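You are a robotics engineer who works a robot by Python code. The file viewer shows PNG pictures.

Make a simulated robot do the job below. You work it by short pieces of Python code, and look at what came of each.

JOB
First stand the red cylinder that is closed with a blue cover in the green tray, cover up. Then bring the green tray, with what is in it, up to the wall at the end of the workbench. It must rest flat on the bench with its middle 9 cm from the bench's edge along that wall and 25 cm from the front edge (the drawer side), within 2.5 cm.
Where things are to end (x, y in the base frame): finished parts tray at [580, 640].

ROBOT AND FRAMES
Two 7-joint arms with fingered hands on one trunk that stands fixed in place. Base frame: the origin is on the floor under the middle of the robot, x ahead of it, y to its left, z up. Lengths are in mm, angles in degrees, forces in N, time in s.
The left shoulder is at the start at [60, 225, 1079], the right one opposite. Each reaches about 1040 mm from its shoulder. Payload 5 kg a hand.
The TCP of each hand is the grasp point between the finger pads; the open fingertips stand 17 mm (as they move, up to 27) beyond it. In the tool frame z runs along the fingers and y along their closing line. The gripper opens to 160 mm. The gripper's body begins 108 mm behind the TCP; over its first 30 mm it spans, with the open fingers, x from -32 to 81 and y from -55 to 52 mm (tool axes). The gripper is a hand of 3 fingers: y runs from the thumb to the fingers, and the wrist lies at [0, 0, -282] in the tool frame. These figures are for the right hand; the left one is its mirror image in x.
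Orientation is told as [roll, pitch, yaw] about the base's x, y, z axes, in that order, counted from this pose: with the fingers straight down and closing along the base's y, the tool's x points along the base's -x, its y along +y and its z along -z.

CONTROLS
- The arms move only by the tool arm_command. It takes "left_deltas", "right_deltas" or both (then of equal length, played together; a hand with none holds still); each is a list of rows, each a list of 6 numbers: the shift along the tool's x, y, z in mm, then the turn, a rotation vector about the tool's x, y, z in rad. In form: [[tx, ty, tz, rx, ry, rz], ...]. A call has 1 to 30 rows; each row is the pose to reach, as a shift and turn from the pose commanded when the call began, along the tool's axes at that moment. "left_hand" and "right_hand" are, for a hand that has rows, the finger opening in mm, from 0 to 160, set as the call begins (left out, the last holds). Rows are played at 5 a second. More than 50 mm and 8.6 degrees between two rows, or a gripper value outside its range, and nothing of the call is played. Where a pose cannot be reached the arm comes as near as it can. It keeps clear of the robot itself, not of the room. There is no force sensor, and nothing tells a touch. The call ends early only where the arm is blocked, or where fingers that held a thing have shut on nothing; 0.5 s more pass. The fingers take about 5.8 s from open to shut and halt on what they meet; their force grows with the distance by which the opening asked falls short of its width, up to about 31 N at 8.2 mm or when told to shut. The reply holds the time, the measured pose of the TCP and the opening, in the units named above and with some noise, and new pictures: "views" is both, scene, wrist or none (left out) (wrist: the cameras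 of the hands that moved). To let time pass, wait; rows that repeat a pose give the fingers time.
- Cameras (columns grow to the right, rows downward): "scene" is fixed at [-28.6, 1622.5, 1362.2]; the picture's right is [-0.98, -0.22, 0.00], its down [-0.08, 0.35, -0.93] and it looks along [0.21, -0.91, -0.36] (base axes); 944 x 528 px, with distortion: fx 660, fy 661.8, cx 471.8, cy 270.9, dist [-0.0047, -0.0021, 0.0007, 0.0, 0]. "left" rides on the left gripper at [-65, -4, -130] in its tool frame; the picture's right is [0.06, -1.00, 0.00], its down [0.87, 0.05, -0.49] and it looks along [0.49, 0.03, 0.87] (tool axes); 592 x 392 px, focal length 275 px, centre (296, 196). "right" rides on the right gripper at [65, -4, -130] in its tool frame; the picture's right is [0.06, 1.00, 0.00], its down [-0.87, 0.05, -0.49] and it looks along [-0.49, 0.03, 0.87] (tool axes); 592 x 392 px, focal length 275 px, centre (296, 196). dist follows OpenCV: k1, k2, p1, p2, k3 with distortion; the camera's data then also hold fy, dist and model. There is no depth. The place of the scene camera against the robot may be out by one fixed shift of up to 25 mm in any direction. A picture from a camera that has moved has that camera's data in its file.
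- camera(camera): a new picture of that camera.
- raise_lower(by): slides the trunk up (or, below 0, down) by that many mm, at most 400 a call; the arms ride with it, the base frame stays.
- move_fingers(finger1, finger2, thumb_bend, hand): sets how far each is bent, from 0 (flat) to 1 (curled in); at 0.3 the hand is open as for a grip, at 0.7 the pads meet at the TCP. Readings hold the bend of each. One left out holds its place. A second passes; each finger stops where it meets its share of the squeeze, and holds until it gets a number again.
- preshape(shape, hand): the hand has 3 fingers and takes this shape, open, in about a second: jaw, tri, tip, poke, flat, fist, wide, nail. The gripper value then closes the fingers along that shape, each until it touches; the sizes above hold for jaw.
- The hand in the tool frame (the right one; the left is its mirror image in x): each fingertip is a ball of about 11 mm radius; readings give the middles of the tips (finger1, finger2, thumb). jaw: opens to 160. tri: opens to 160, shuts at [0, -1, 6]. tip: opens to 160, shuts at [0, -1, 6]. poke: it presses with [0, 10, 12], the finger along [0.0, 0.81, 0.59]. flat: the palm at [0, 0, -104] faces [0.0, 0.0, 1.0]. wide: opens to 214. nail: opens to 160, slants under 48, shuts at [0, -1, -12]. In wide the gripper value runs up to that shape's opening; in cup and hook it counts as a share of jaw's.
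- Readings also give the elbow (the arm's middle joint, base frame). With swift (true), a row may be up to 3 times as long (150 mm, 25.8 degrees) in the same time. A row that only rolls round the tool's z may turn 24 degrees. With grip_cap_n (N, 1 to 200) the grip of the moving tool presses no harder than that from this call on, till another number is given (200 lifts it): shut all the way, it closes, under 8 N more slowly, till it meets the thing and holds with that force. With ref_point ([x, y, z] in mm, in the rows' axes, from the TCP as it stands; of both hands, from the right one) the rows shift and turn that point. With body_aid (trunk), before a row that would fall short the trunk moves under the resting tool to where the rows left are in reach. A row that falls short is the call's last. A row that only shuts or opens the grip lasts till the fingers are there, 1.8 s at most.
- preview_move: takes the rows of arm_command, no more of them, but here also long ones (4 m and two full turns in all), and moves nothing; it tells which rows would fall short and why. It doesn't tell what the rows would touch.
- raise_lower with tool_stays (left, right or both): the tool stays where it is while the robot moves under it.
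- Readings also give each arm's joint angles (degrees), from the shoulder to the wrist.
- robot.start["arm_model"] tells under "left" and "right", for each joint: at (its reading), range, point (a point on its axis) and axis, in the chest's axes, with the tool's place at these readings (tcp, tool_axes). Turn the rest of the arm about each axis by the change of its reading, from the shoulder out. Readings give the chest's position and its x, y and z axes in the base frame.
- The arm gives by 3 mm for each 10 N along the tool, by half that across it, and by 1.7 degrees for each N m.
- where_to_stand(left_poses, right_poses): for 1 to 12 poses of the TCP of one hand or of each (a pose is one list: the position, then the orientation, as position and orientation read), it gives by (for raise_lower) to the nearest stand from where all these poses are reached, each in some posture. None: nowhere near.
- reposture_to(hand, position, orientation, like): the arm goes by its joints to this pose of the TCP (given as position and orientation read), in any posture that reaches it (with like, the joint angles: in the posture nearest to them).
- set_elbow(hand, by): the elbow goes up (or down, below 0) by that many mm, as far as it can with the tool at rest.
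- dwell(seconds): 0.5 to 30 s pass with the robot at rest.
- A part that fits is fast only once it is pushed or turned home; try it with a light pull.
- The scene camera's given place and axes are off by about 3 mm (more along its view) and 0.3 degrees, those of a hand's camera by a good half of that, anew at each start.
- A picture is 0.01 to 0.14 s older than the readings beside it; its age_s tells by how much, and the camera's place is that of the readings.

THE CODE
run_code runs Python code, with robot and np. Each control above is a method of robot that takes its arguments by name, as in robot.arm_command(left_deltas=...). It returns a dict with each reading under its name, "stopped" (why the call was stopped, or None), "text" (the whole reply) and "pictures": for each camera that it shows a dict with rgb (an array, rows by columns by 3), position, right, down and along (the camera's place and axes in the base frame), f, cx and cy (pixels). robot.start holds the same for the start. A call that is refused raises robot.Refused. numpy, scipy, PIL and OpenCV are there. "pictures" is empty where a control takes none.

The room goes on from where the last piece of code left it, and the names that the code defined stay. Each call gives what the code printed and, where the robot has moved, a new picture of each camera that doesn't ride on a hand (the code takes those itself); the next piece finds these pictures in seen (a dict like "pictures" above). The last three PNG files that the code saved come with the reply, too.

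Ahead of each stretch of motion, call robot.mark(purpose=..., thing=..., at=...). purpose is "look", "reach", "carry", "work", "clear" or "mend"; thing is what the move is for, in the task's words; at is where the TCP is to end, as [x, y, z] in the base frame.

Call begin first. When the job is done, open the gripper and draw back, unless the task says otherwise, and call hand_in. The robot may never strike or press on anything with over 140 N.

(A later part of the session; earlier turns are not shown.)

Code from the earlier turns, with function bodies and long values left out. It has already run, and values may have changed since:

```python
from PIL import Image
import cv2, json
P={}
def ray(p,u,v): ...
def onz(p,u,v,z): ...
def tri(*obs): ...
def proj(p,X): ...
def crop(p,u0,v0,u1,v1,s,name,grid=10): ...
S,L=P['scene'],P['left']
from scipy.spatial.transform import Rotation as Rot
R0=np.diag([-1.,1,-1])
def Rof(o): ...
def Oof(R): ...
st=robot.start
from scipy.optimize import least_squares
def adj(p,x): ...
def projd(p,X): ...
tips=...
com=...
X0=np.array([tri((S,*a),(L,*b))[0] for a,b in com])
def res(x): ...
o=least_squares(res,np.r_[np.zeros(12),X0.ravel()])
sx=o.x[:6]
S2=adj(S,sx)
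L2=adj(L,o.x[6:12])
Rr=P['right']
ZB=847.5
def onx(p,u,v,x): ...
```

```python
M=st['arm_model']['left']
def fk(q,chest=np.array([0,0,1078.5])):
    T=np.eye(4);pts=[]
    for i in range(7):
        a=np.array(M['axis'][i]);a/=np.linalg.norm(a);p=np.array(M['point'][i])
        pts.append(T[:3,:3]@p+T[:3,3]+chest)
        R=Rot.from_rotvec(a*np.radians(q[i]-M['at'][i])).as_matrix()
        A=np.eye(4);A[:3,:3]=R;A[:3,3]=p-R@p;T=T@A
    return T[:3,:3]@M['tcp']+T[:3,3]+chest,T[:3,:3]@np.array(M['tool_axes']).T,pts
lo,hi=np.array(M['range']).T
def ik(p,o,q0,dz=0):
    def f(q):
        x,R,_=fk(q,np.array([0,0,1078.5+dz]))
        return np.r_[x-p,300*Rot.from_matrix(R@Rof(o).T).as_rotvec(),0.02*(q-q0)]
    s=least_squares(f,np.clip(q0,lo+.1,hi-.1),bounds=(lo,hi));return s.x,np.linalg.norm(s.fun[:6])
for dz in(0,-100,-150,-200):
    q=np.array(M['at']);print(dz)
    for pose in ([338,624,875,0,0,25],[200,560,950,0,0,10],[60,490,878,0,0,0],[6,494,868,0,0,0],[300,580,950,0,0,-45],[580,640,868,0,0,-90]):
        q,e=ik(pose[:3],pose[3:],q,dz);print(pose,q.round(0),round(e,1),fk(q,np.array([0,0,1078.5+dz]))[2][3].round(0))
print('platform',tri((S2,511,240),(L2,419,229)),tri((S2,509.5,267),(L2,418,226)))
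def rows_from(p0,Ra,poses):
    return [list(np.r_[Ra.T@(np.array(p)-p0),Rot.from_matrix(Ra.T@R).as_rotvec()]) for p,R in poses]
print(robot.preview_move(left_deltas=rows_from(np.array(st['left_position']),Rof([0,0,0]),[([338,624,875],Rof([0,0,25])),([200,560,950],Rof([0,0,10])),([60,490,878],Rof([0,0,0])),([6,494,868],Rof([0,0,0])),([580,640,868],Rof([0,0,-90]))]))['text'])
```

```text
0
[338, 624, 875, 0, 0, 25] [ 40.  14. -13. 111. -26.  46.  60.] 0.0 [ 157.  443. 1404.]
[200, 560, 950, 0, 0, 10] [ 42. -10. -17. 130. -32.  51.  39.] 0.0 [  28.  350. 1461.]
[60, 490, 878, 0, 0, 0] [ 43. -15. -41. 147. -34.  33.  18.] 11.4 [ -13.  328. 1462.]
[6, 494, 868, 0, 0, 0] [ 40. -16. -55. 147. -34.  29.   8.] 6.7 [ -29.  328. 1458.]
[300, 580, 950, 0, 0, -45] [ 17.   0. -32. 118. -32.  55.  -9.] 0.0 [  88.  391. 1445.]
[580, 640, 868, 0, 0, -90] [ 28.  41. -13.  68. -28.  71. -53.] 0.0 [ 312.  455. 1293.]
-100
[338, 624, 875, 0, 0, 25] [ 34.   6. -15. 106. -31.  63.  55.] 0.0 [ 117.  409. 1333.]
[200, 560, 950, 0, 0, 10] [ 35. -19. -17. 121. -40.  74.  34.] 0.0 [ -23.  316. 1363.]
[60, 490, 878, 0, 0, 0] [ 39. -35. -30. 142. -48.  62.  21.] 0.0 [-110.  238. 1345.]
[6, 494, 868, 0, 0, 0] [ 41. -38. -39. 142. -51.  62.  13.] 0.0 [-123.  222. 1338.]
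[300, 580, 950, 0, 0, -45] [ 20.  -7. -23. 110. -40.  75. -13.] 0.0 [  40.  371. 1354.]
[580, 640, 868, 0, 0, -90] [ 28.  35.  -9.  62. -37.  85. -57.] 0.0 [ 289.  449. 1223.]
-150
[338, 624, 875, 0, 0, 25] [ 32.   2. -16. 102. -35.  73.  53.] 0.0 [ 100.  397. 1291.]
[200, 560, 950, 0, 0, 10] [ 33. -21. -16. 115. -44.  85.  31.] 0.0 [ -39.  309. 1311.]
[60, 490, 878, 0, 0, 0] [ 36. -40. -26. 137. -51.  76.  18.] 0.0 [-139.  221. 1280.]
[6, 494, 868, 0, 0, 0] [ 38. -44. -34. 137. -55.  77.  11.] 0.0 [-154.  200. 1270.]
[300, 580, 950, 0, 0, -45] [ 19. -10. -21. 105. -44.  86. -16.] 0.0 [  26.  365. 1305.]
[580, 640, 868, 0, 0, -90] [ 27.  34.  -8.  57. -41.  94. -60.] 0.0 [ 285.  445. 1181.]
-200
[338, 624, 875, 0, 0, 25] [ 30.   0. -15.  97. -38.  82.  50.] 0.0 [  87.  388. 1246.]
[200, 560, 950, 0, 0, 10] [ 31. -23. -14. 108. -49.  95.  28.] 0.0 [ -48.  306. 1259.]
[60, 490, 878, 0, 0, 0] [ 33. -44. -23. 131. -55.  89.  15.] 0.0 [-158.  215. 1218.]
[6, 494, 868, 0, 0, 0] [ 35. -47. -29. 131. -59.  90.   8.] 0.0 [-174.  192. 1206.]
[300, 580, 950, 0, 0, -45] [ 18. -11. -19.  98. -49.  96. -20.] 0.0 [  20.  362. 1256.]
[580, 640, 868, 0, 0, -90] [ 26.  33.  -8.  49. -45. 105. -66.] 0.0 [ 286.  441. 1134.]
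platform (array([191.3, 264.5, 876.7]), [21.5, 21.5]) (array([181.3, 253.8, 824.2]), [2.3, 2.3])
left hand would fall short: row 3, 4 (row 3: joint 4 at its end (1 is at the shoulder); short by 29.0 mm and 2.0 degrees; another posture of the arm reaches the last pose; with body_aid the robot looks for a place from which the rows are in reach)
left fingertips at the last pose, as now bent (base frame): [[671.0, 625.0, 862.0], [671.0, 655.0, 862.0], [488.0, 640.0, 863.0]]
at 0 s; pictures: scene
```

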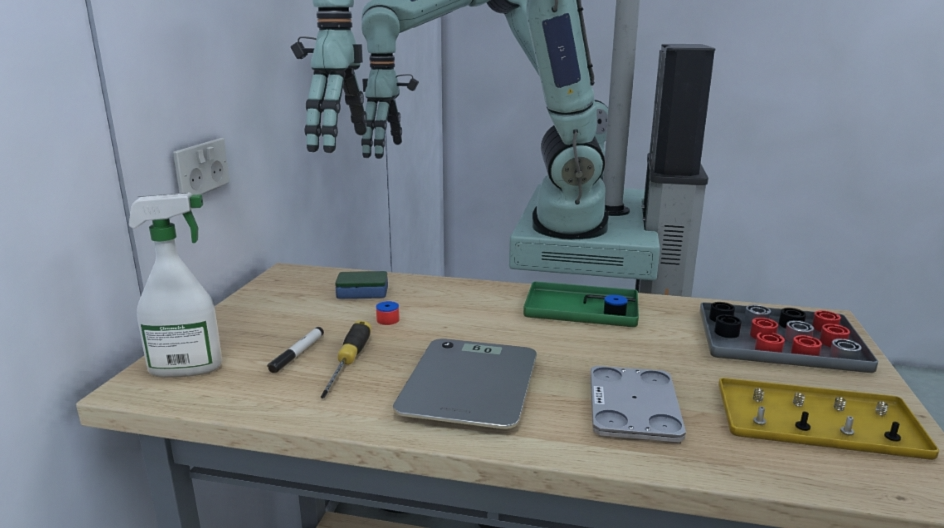

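```python
from scipy.interpolate import PchipInterpolator
def show(r):
    print({k:r[k] for k in('stopped','time_s','left_position','left_orientation','left_grip_width','left_fingertips','left_joint angles','left_elbow','chest position') if k in r})
def bez(C,t):
    C=np.array(C,float)
    while len(C)>1: C=C[:-1]*(1-t)+C[1:]*t
    return C[0]
def plan(ctrl,n):
    # Bezier from the commanded pose through control poses [x,y,z,r,p,y], eased along its length
    C=[cmd]+[np.array(c,float) for c in ctrl]
    ts=np.linspace(0,1,400);pts=np.array([bez(C,t) for t in ts])
    d=np.r_[0,np.cumsum(np.linalg.norm(np.diff(pts*[1,1,1,2,2,2],axis=0),axis=1))]+ts*1e-9
    u=np.arange(1,n+1)/n;s=(1-np.cos(np.pi*u))/2
    return [bez(C,t) for t in np.interp(s*d[-1],d,ts)]
def torows(poses): return rows_from(cmd[:3],Rof(cmd[3:]),[(p[:3],Rof(p[3:])) for p in poses])
def play(poses,**kw):
    global cmd,last
    r=robot.arm_command(left_deltas=torows(poses),**kw);last=r
    meas=np.r_[r['left_position'],r['left_orientation']]
    cmd=np.array(poses[-1],float) if not r['stopped'] else meas
    show(r)
    if r['stopped'] or np.abs(meas-cmd).max()>3: print(r['text'])
    return r
def save(p,name,s=2): Image.fromarray(p['rgb']).resize((p['rgb'].shape[1]*s,p['rgb'].shape[0]*s),Image.LANCZOS).save(name)
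robot.mark(purpose='reach',thing='red cylinder with the blue cover',at=[338,624,877])
r=robot.raise_lower(by=-140);show(r)
cmd=np.r_[r['left_position'],0,0,0]
r=play(plan([[345,617,1000,0,0,25],[338,623,935,0,0,25]],13),left_hand=66,views='both')
A=r['pictures'];save(A['left'],'a.png')
```

```text
{'stopped': None, 'time_s': 2.3, 'left_position': [461.2, 486.6, 1010.1], 'left_orientation': [0.1, 0.1, -0.1], 'left_grip_width': 159.8, 'left_fingertips': [[-14.9, 90.6, 5.8], [14.5, 90.7, 6.2], [-0.2, -92.0, 4.7]], 'left_joint angles': [16.3, 3.8, -1.0, 88.8, -49.2, 98.1, 44.6], 'left_elbow': [123.7, 377.8, 1306.3], 'chest position': [0.6, 0.2, 939.5]}
{'stopped': None, 'time_s': 5.3, 'left_position': [338.6, 621.4, 934.8], 'left_orientation': [-0.2, 0.0, 25.0], 'left_grip_width': 66.0, 'left_fingertips': [[-14.5, 43.0, 5.9], [15.3, 42.7, 6.3], [-0.4, -45.5, 5.1]], 'left_joint angles': [29.8, -0.1, -15.2, 97.2, -38.4, 81.8, 50.2], 'left_elbow': [88.8, 387.9, 1306.3], 'chest position': [0.7, 0.2, 939.4]}
at 5 s; pictures: scene, a.png
```

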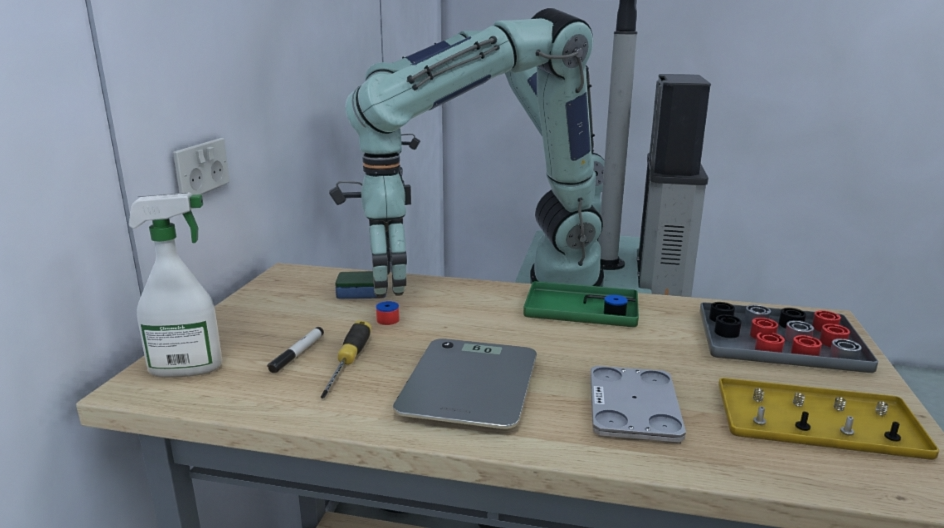

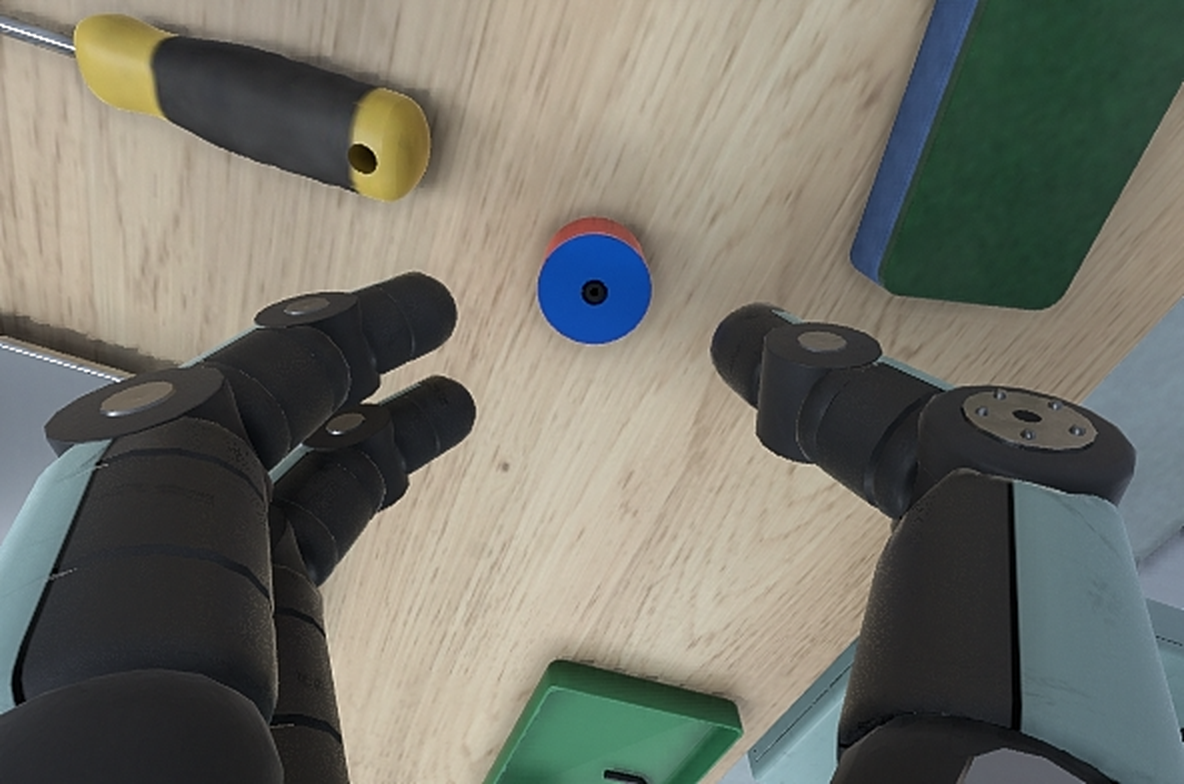

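```python
r=robot.camera(camera='left');A1=r['pictures']['left'];show(r)
def blue(p,u0,v0,u1,v1):
    a=p['rgb'][v0:v1,u0:u1].astype(int);m=((a[...,2]-a[...,0]>60)&(a[...,2]-a[...,1]>35)).astype(np.uint8)
    c=max(cv2.findContours(m,cv2.RETR_EXTERNAL,cv2.CHAIN_APPROX_NONE)[0],key=len)[:,0]+[u0,v0]
    return c
def circ(p,c,z):
    X=np.array([onz(p,u,v,z)[:2] for u,v in c]);s=np.linalg.lstsq(np.c_[2*X,np.ones(len(X))],(X**2).sum(1),rcond=None)[0]
    return s[:2].round(1),round(2*np.sqrt(s[2]+s[0]**2+s[1]**2),1)
for z in(872,877.5,883):
    print(z,circ(A1,blue(A1,250,90,350,190),z),circ(L,blue(L,190,150,240,200),z),circ(S2,blue(S2,370,298,405,315),z))
print(tri((A1,297,145.7),(L,216.1,179)),tri((A1,297,145.7),(S2,386.9,305.2)))
print('knot',tri((A1,252.3,233),(L,229.7,223.2)))
crop(A1,230,90,350,250,6,'a.png');crop(L,200,195,260,245,10,'b.png')
```

```text
{'stopped': None}
872 (array([338.2, 622. ]), np.float64(40.4)) (array([337.9, 626.1]), np.float64(38.6)) (array([341.7, 614.1]), np.float64(38.3))
877.5 (array([340. , 622.7]), np.float64(39.2)) (array([340.4, 624.2]), np.float64(38.0)) (array([337.3, 625.8]), np.float64(37.9))
883 (array([341.7, 623.4]), np.float64(38.0)) (array([343. , 622.3]), np.float64(37.5)) (array([333. , 637.5]), np.float64(37.5))
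(array([341.6, 623.1, 881.3]), [0.5, 0.5]) (array([339.1, 622.1, 876.4]), [0.5, 0.5])
knot (array([235.1, 626.9, 851.6]), [0.0, 0.0])
at 5 s; pictures: a.png, b.png
```

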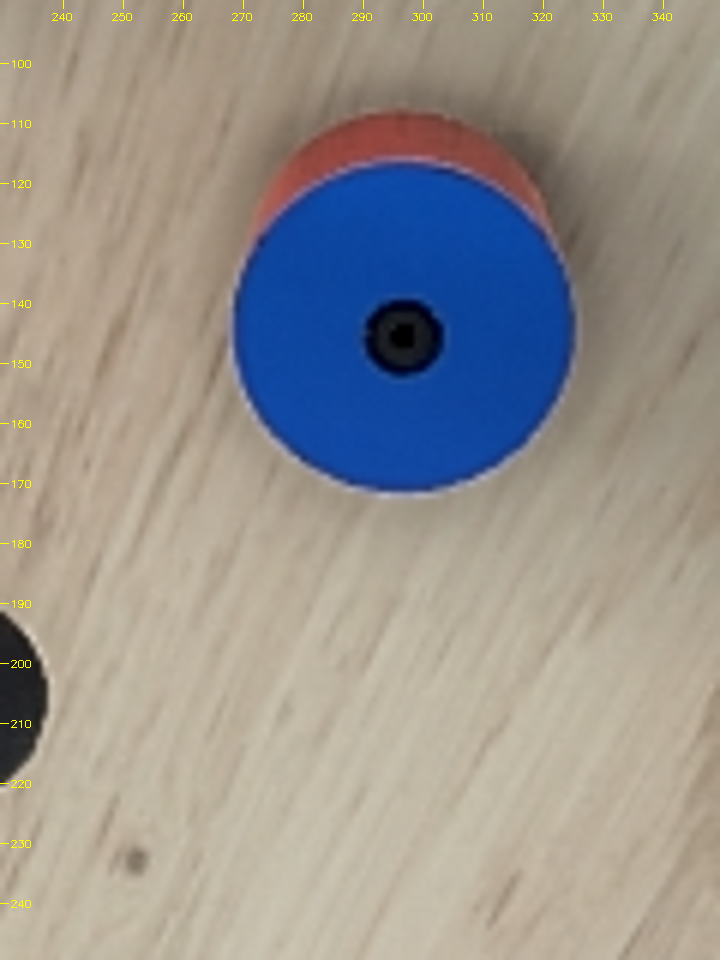

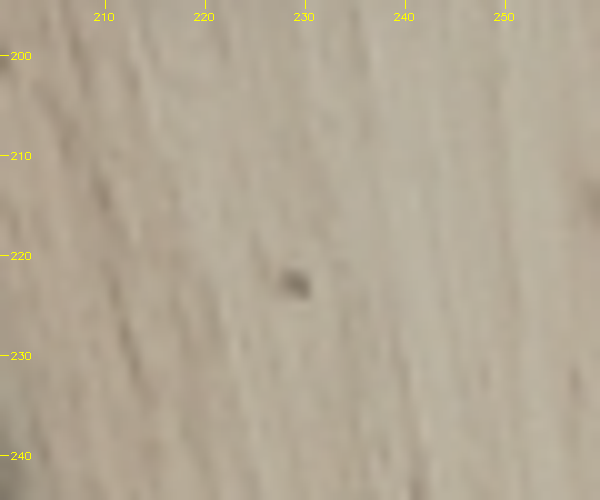

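```python
robot.mark(purpose='reach',thing='red cylinder with the blue cover',at=[340,623,872])
r=play(plan([[339.7,623.2,872,0,0,25]],6))
r=play([cmd],left_hand=0,grip_cap_n=14,views='both')
B=r['pictures'];save(B['left'],'a.png');crop(B['scene'],340,260,440,340,8,'b.png')
```

```text
{'stopped': None, 'time_s': 7.0, 'left_position': [339.9, 623.8, 870.3], 'left_orientation': [-0.2, 0.0, 25.0], 'left_grip_width': 66.0, 'left_fingertips': [[-14.5, 43.0, 5.9], [15.3, 42.7, 6.3], [-0.4, -45.5, 5.1]], 'left_joint angles': [31.2, 3.3, -16.7, 103.2, -33.6, 69.8, 53.8], 'left_elbow': [106.8, 399.4, 1298.1], 'chest position': [0.6, 0.2, 939.4]}
{'stopped': None, 'time_s': 9.1, 'left_position': [340.2, 624.0, 870.8], 'left_orientation': [-0.2, -0.1, 25.0], 'left_grip_width': 30.2, 'left_fingertips': [[-15.2, 24.7, 6.0], [14.7, 26.9, 7.7], [0.0, -26.4, 5.1]], 'left_joint angles': [31.1, 3.2, -16.7, 103.1, -33.6, 69.9, 53.7], 'left_elbow': [106.8, 399.4, 1298.1], 'chest position': [0.7, 0.2, 939.4]}
at 9 s; pictures: scene, a.png, b.png
```

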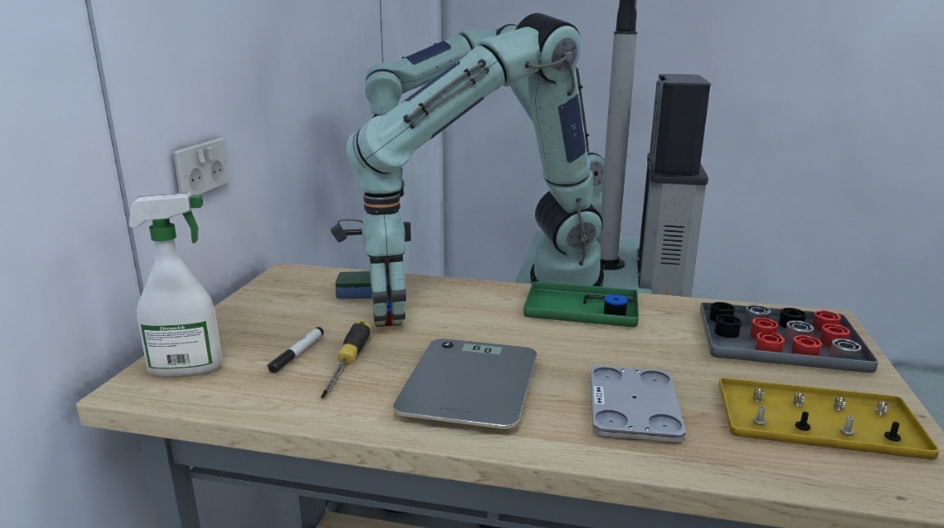

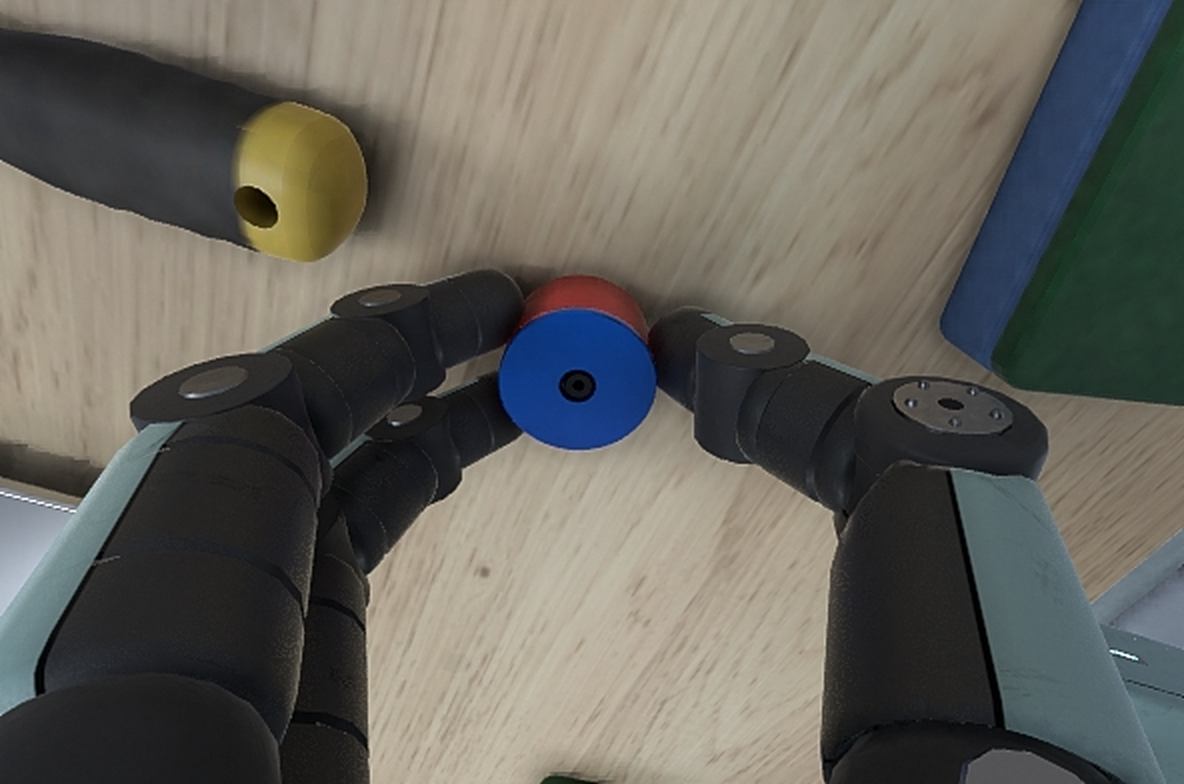

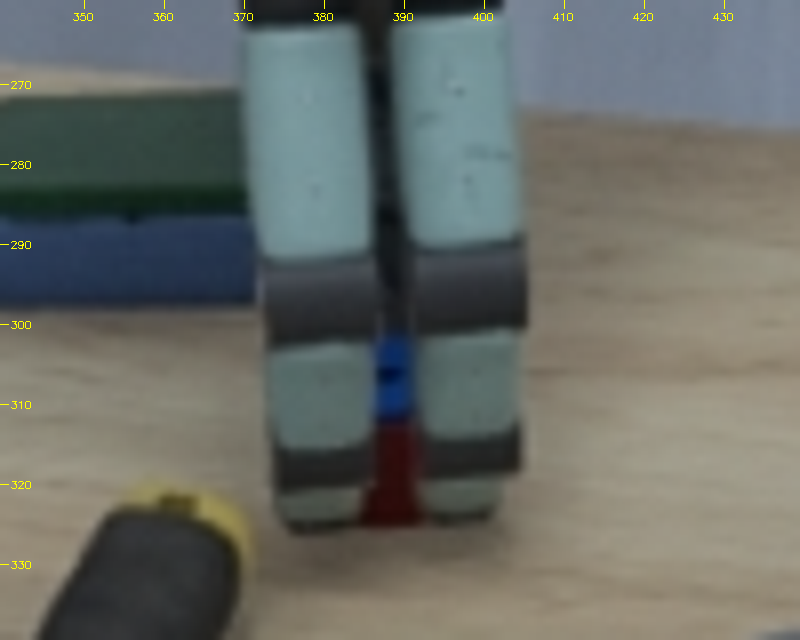

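```python
robot.mark(purpose='carry',thing='red cylinder with the blue cover',at=[55,491,874])
ps=plan([[338,622,975,0,0,25],[60,500,990,0,0,0],[55,491,920,0,0,0]],17)
pv=robot.preview_move(left_deltas=torows(ps+[np.array([55,491,873,0,0,0]),np.array([5,494,868,0,0,0])]))['text'];print(pv)
if 'fall short' not in pv:
    r=play(ps,views='both');C=r['pictures'];save(C['left'],'a.png');crop(C['scene'],500,250,660,340,8,'b.png')
```

```text
every row is in reach
left fingertips at the last pose, as now bent (base frame): [[20.0, 518.0, 861.0], [-10.0, 520.0, 860.0], [5.0, 466.0, 862.0]]
{'stopped': None, 'time_s': 13.1, 'left_position': [53.9, 490.0, 919.1], 'left_orientation': [0.1, 0.3, 0.2], 'left_grip_width': 29.5, 'left_fingertips': [[-15.2, 24.7, 6.0], [14.7, 26.9, 7.7], [0.0, -26.4, 5.1]], 'left_joint angles': [35.1, -42.8, -24.2, 133.5, -53.7, 84.5, 15.8], 'left_elbow': [-152.7, 211.8, 1281.6], 'chest position': [0.6, 0.2, 939.4]}
at 13 s; pictures: scene, a.png, b.png
```

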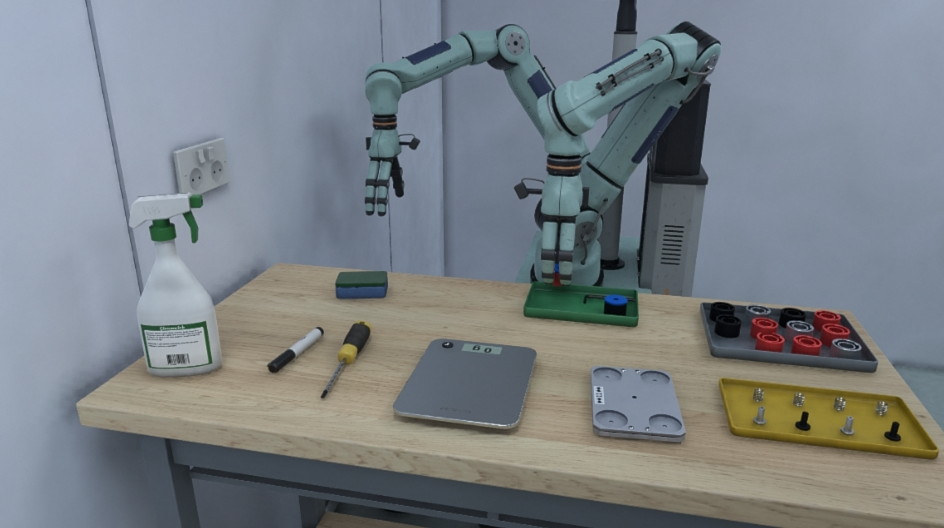

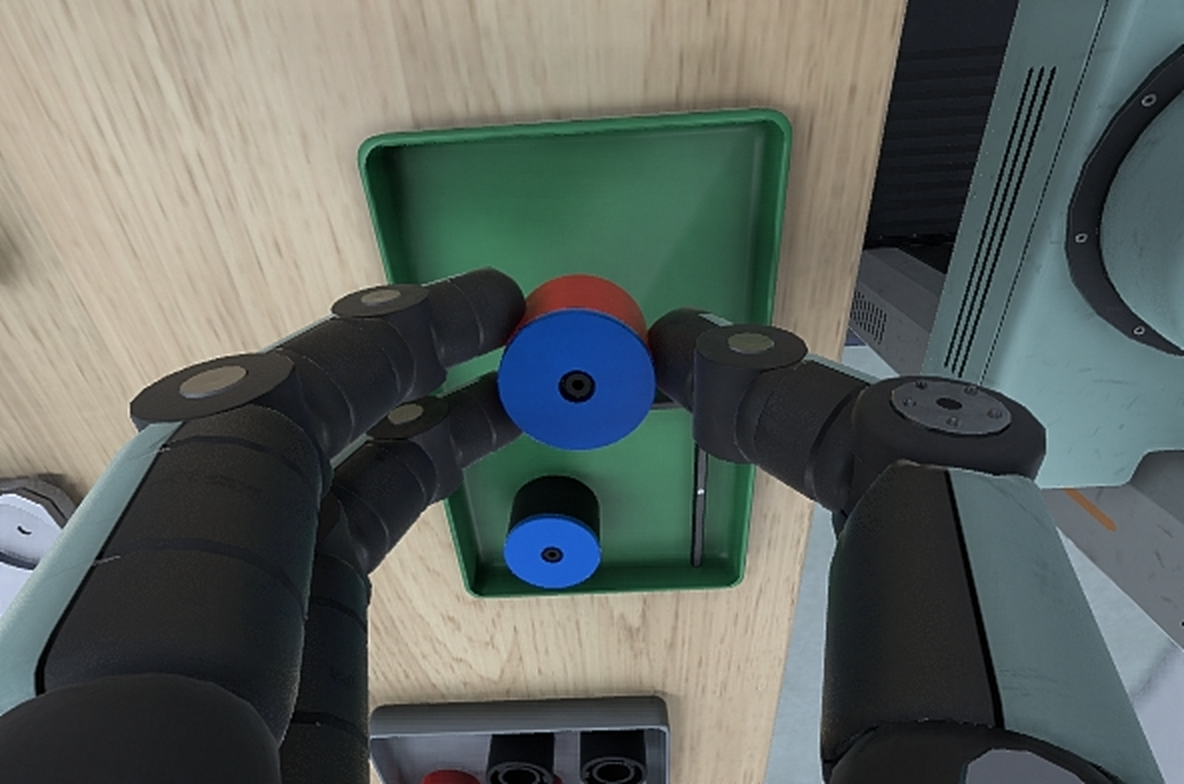

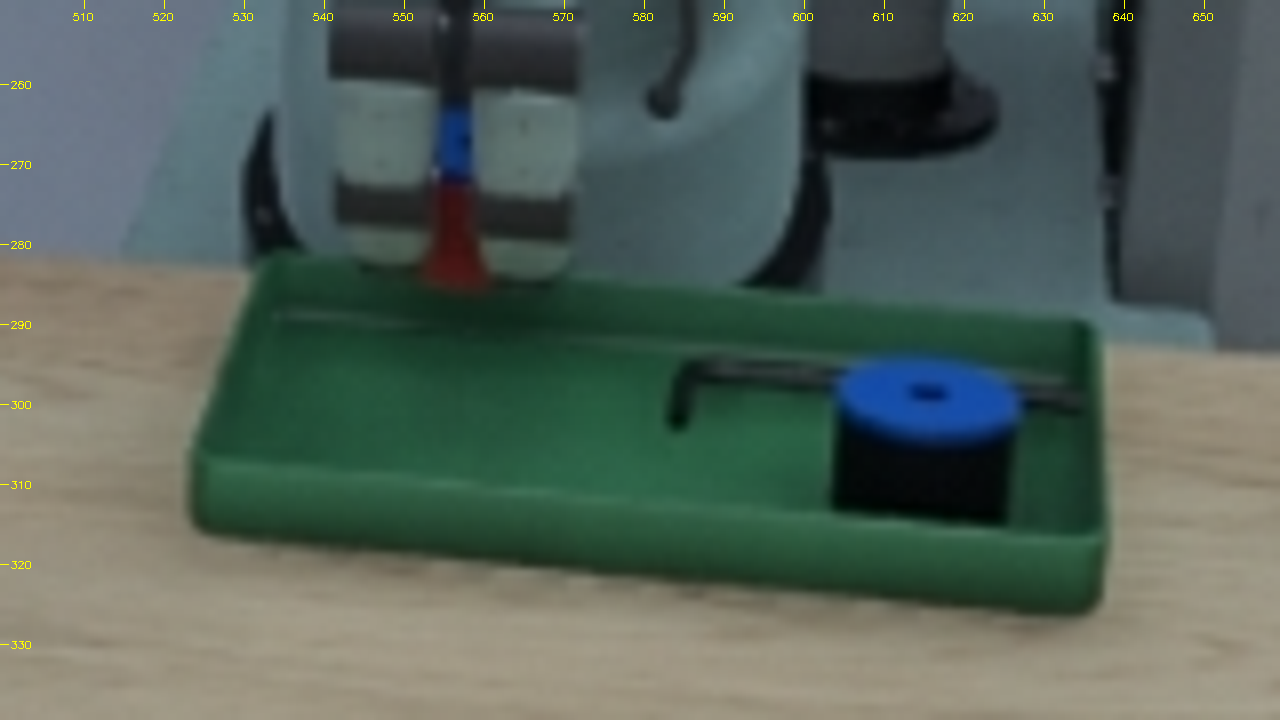

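```python
C1=robot.camera(camera='left')['pictures']['left'];print(C1['position'],C['left']['position'])
for z in(864,868,872):
    X=np.array([onz(C1,u,v,z)[:2] for u,v in[(177,68.5),(396.5,55),(372,293.5),(233.5,298.5)]]);print(z,X.round(1).tolist(),X.mean(0).round(1))
print('black',tri((C1,276,277),(S2,615.5,298.6)),circ(C1,blue(C1,245,250,310,300),880))
print('red in hand',circ(C1,blue(C1,240,140,340,235),877.5+919.1-870.8), circ(B['left'],blue(B['left'],240,140,340,235),877.5))
print('knot',tri((A1,252,233),(L,228.8,222.8),(B['left'],241.6,285.3)))
print('front edge',onz(C1,452.5,0,848),onz(C1,381,390,848))
crop(C1,165,40,415,310,4,'a.png',20)
```

```text
[ 120.7  487.  1047.4] [ 120.7  487.  1047.4]
864 [[109.6, 560.6], [109.0, 428.3], [-96.0, 427.0], [-95.4, 561.6]] [  6.8 494.4]
868 [[109.8, 559.0], [109.3, 429.5], [-91.3, 428.4], [-90.7, 559.9]] [  9.3 494.2]
872 [[110.1, 557.3], [109.5, 430.8], [-86.6, 429.7], [-85.9, 558.3]] [ 11.8 494. ]
black (array([-53.6, 514.5, 879.9]), [0.9, 0.9]) (array([-51.4, 514.9]), np.float64(41.1))
red in hand (array([ 53.9, 495.3]), np.float64(39.5)) (array([338.3, 627.5]), np.float64(39.4))
knot (array([236.9, 627.7, 852.8]), [0.8, 0.3, 0.7])
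front edge [135.31676168 393.51782643 848.        ] [-311.76529598  394.27230941  848.        ]
at 13 s; pictures: a.png
```

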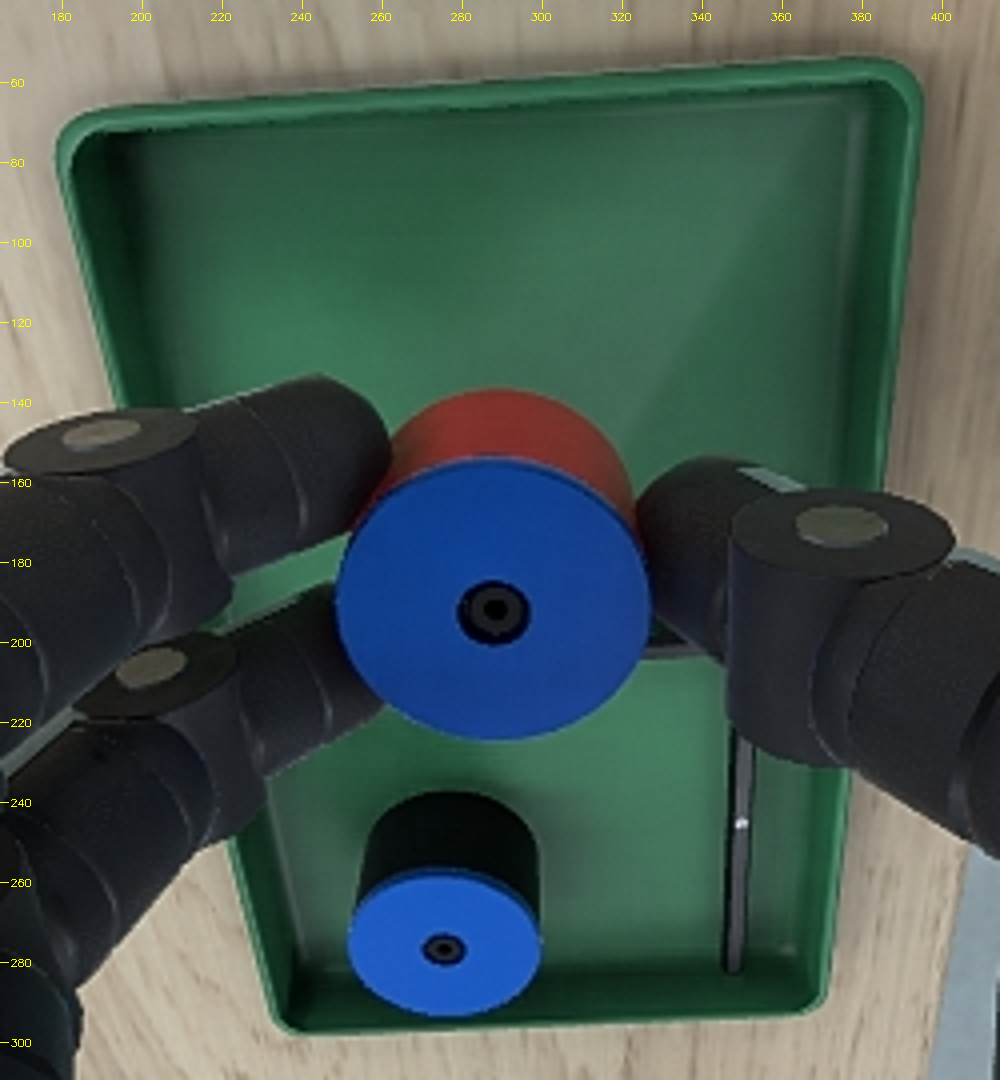

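```python
robot.mark(purpose='carry',thing='red cylinder with the blue cover',at=[59,493,873])
r=play(plan([[60,493,900,0,0,0],[60,493,873.6,0,0,0]],7),views='wrist')
D0=r['pictures']['left'];print(circ(D0,blue(D0,240,140,340,235),880))
robot.mark(purpose='clear',thing='red cylinder with the blue cover',at=[59,493,873])
r=play([cmd],left_hand=54,views='both')
D=r['pictures'];save(D['left'],'a.png');crop(D['scene'],500,250,660,340,8,'b.png')
print(circ(D['left'],blue(D['left'],240,140,340,235),880))
```

```text
{'stopped': None, 'time_s': 14.8, 'left_position': [61.3, 493.2, 874.4], 'left_orientation': [0.2, -0.1, 0.2], 'left_grip_width': 29.5, 'left_fingertips': [[-15.2, 24.7, 6.0], [14.7, 26.9, 7.7], [0.0, -26.4, 5.1]], 'left_joint angles': [32.6, -40.3, -29.3, 138.3, -53.4, 74.6, 21.8], 'left_elbow': [-147.8, 233.6, 1281.2], 'chest position': [0.4, -0.1, 938.4]}
(array([ 58.9, 495.9]), np.float64(40.4))
{'stopped': None, 'time_s': 16.5, 'left_position': [60.3, 493.3, 873.7], 'left_orientation': [0.1, -0.1, 0.2], 'left_grip_width': 57.4, 'left_fingertips': [[-14.7, 36.3, 6.3], [15.2, 42.2, 6.5], [0.4, -40.1, 4.5]], 'left_joint angles': [32.5, -40.3, -29.5, 138.4, -53.4, 74.3, 21.9], 'left_elbow': [-147.6, 234.4, 1281.7], 'chest position': [0.4, 0.1, 938.2]}
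(array([ 59.4, 497.4]), np.float64(40.5))
at 17 s; pictures: scene, a.png, b.png
```

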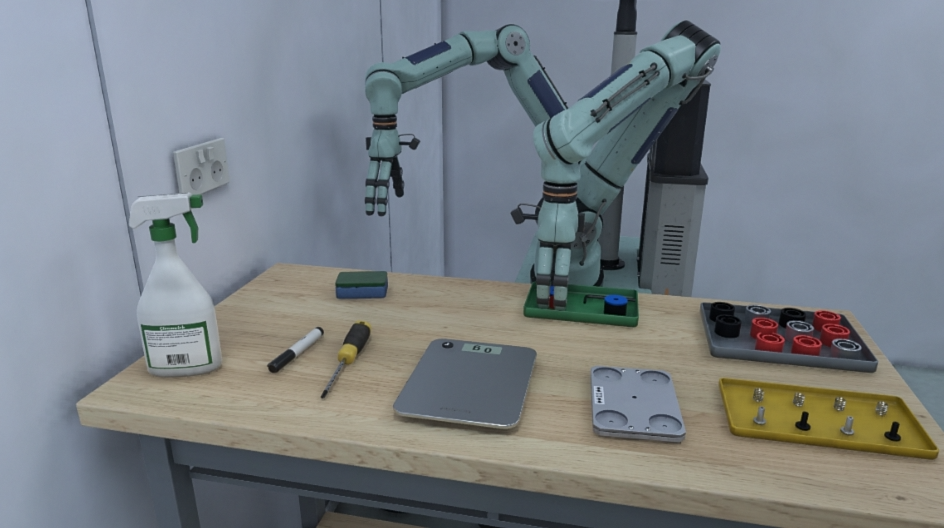

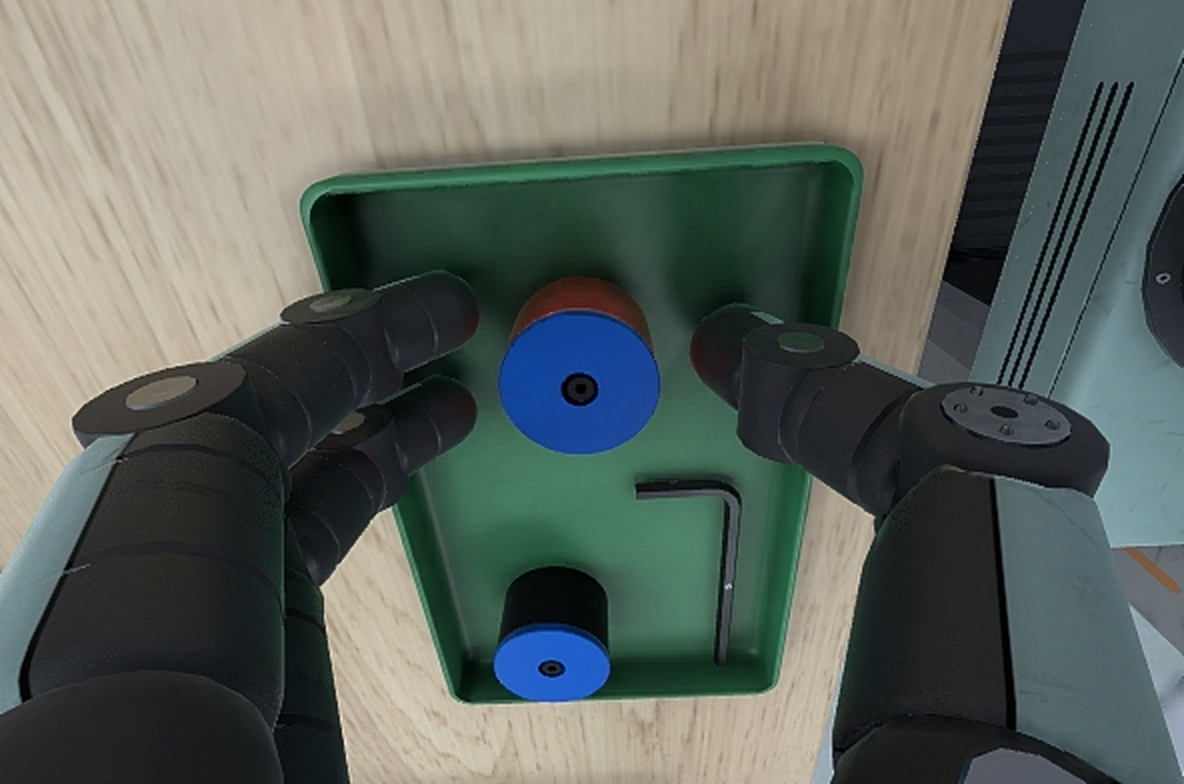

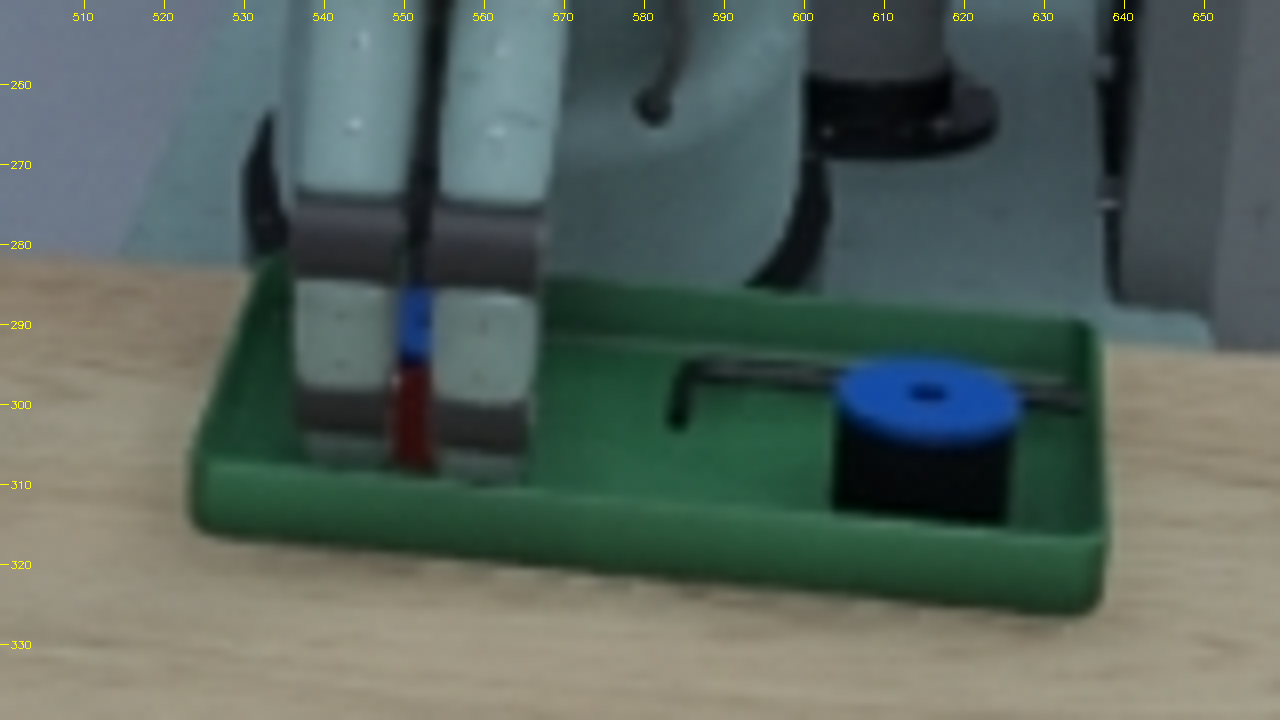

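```python
robot.mark(purpose='reach',thing='green tray',at=[5,495,868])
ps=[np.array([60,493,888,0,0,0.]),np.array([60,493,902,0,0,0.])]
Cc=[[60,493,902,0,0,0],[58,493,930,0,0,0],[5,495,925,0,0,0],[5,495,897,0,0,0]]
ps+=[bez(Cc,np.sin(t*np.pi/2*0.85)/np.sin(np.pi/2*0.85)) for t in np.arange(1,14)/13]
r=play(ps,left_hand=154,views='both')
E=r['pictures'];save(E['left'],'a.png');crop(E['scene'],500,250,660,340,8,'b.png')
```

```text
{'stopped': None, 'time_s': 20.0, 'left_position': [5.6, 493.9, 895.8], 'left_orientation': [0.1, -0.2, 0.2], 'left_grip_width': 153.9, 'left_fingertips': [[-14.6, 87.9, 6.2], [14.6, 86.3, 6.1], [0.1, -89.1, 5.4]], 'left_joint angles': [35.7, -46.3, -32.8, 135.0, -57.7, 82.4, 10.4], 'left_elbow': [-171.2, 196.0, 1270.4], 'chest position': [-0.8, 0.6, 939.4]}
at 20 s; pictures: scene, a.png, b.png
```

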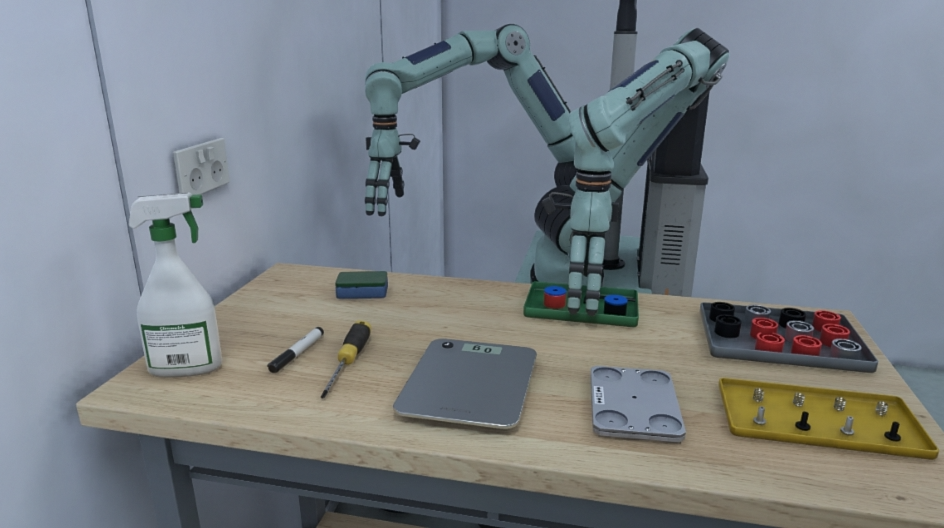

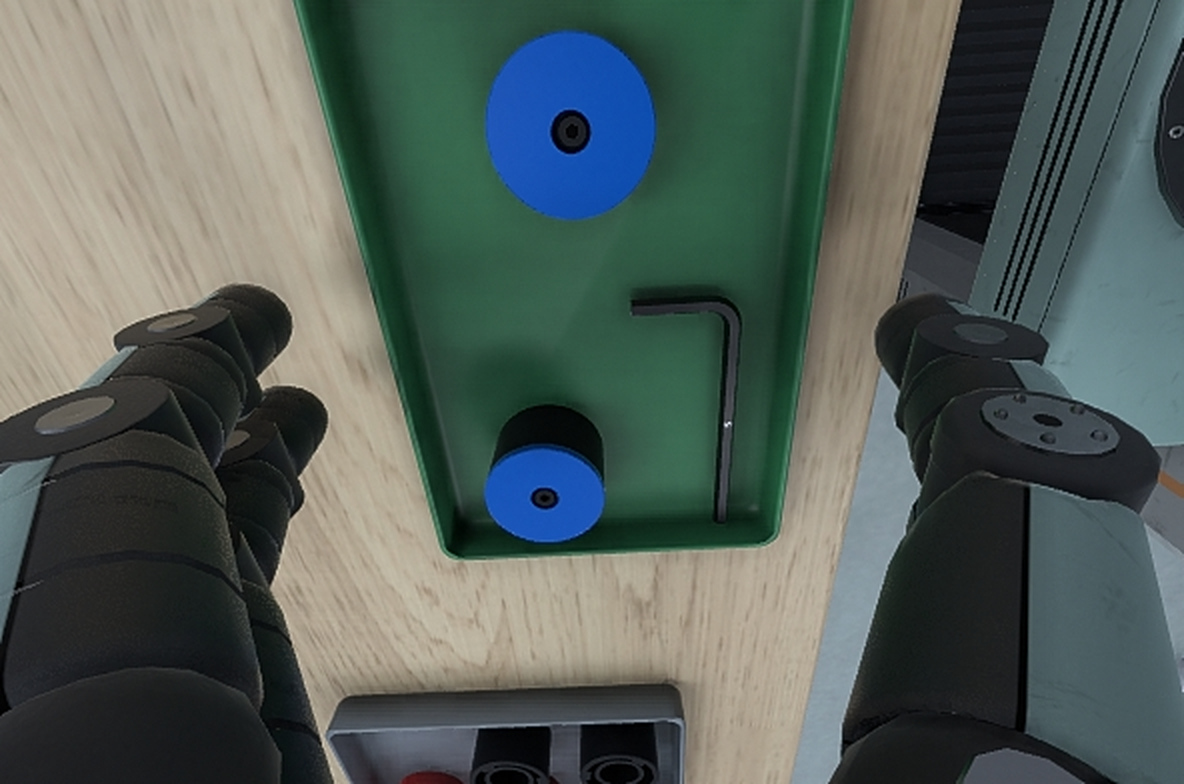

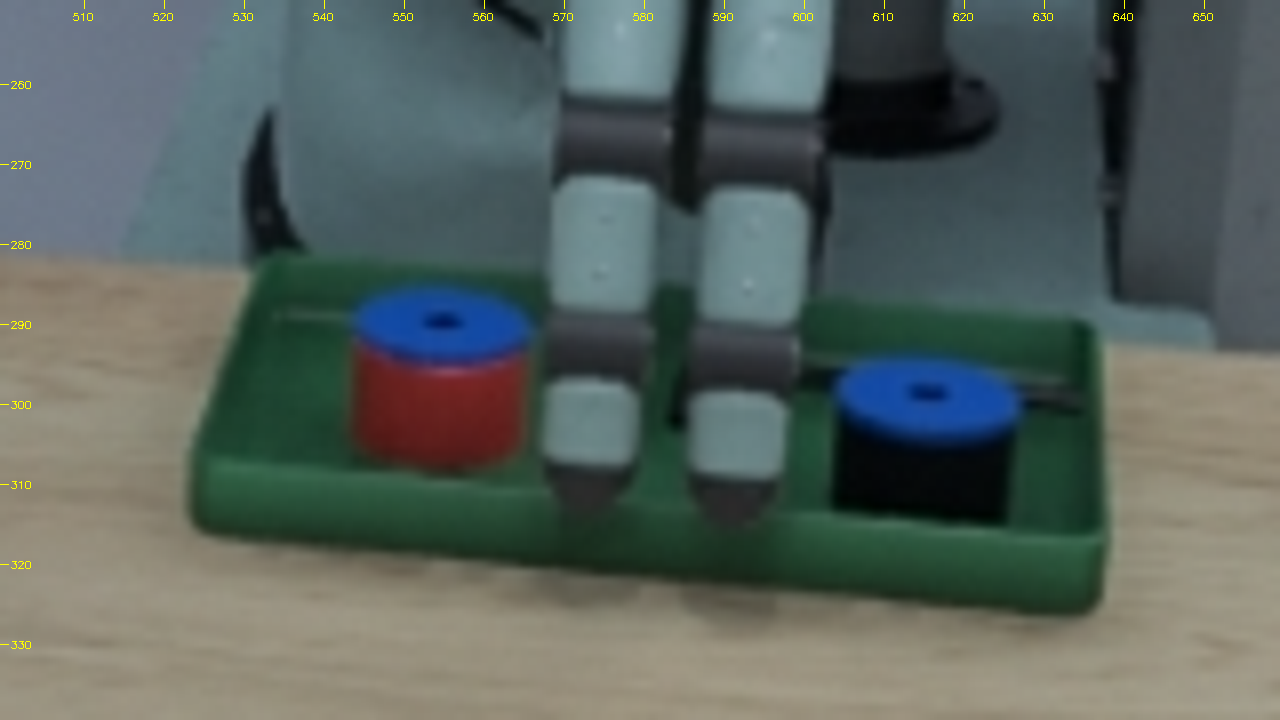

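```python
robot.mark(purpose='reach',thing='green tray',at=[5,495,868])
r=play(plan([[5,495.5,868.3,0,0,0]],4))
r=play([cmd],left_hand=0,grip_cap_n=20,views='both')
F=r['pictures'];save(F['left'],'a.png');crop(F['scene'],500,250,660,340,8,'b.png')
```

```text
{'stopped': None, 'time_s': 21.2, 'left_position': [6.0, 494.9, 867.1], 'left_orientation': [0.0, -0.2, 0.0], 'left_grip_width': 153.9, 'left_fingertips': [[-14.6, 87.9, 6.2], [14.6, 86.3, 6.1], [0.1, -89.1, 5.4]], 'left_joint angles': [34.5, -44.8, -36.4, 138.0, -57.9, 76.3, 13.9], 'left_elbow': [-164.9, 209.4, 1271.2], 'chest position': [-0.7, 0.6, 939.4]}
{'stopped': None, 'time_s': 23.3, 'left_position': [6.0, 495.2, 867.3], 'left_orientation': [0.2, -0.1, 0.0], 'left_grip_width': 121.3, 'left_fingertips': [[-15.1, 70.3, 5.6], [14.5, 70.2, 6.3], [-0.4, -75.7, 4.5]], 'left_joint angles': [34.5, -44.9, -36.3, 138.1, -58.0, 76.1, 14.0], 'left_elbow': [-168.5, 206.2, 1274.3], 'chest position': [-0.7, 0.6, 939.3]}
at 23 s; pictures: scene, a.png, b.png
```

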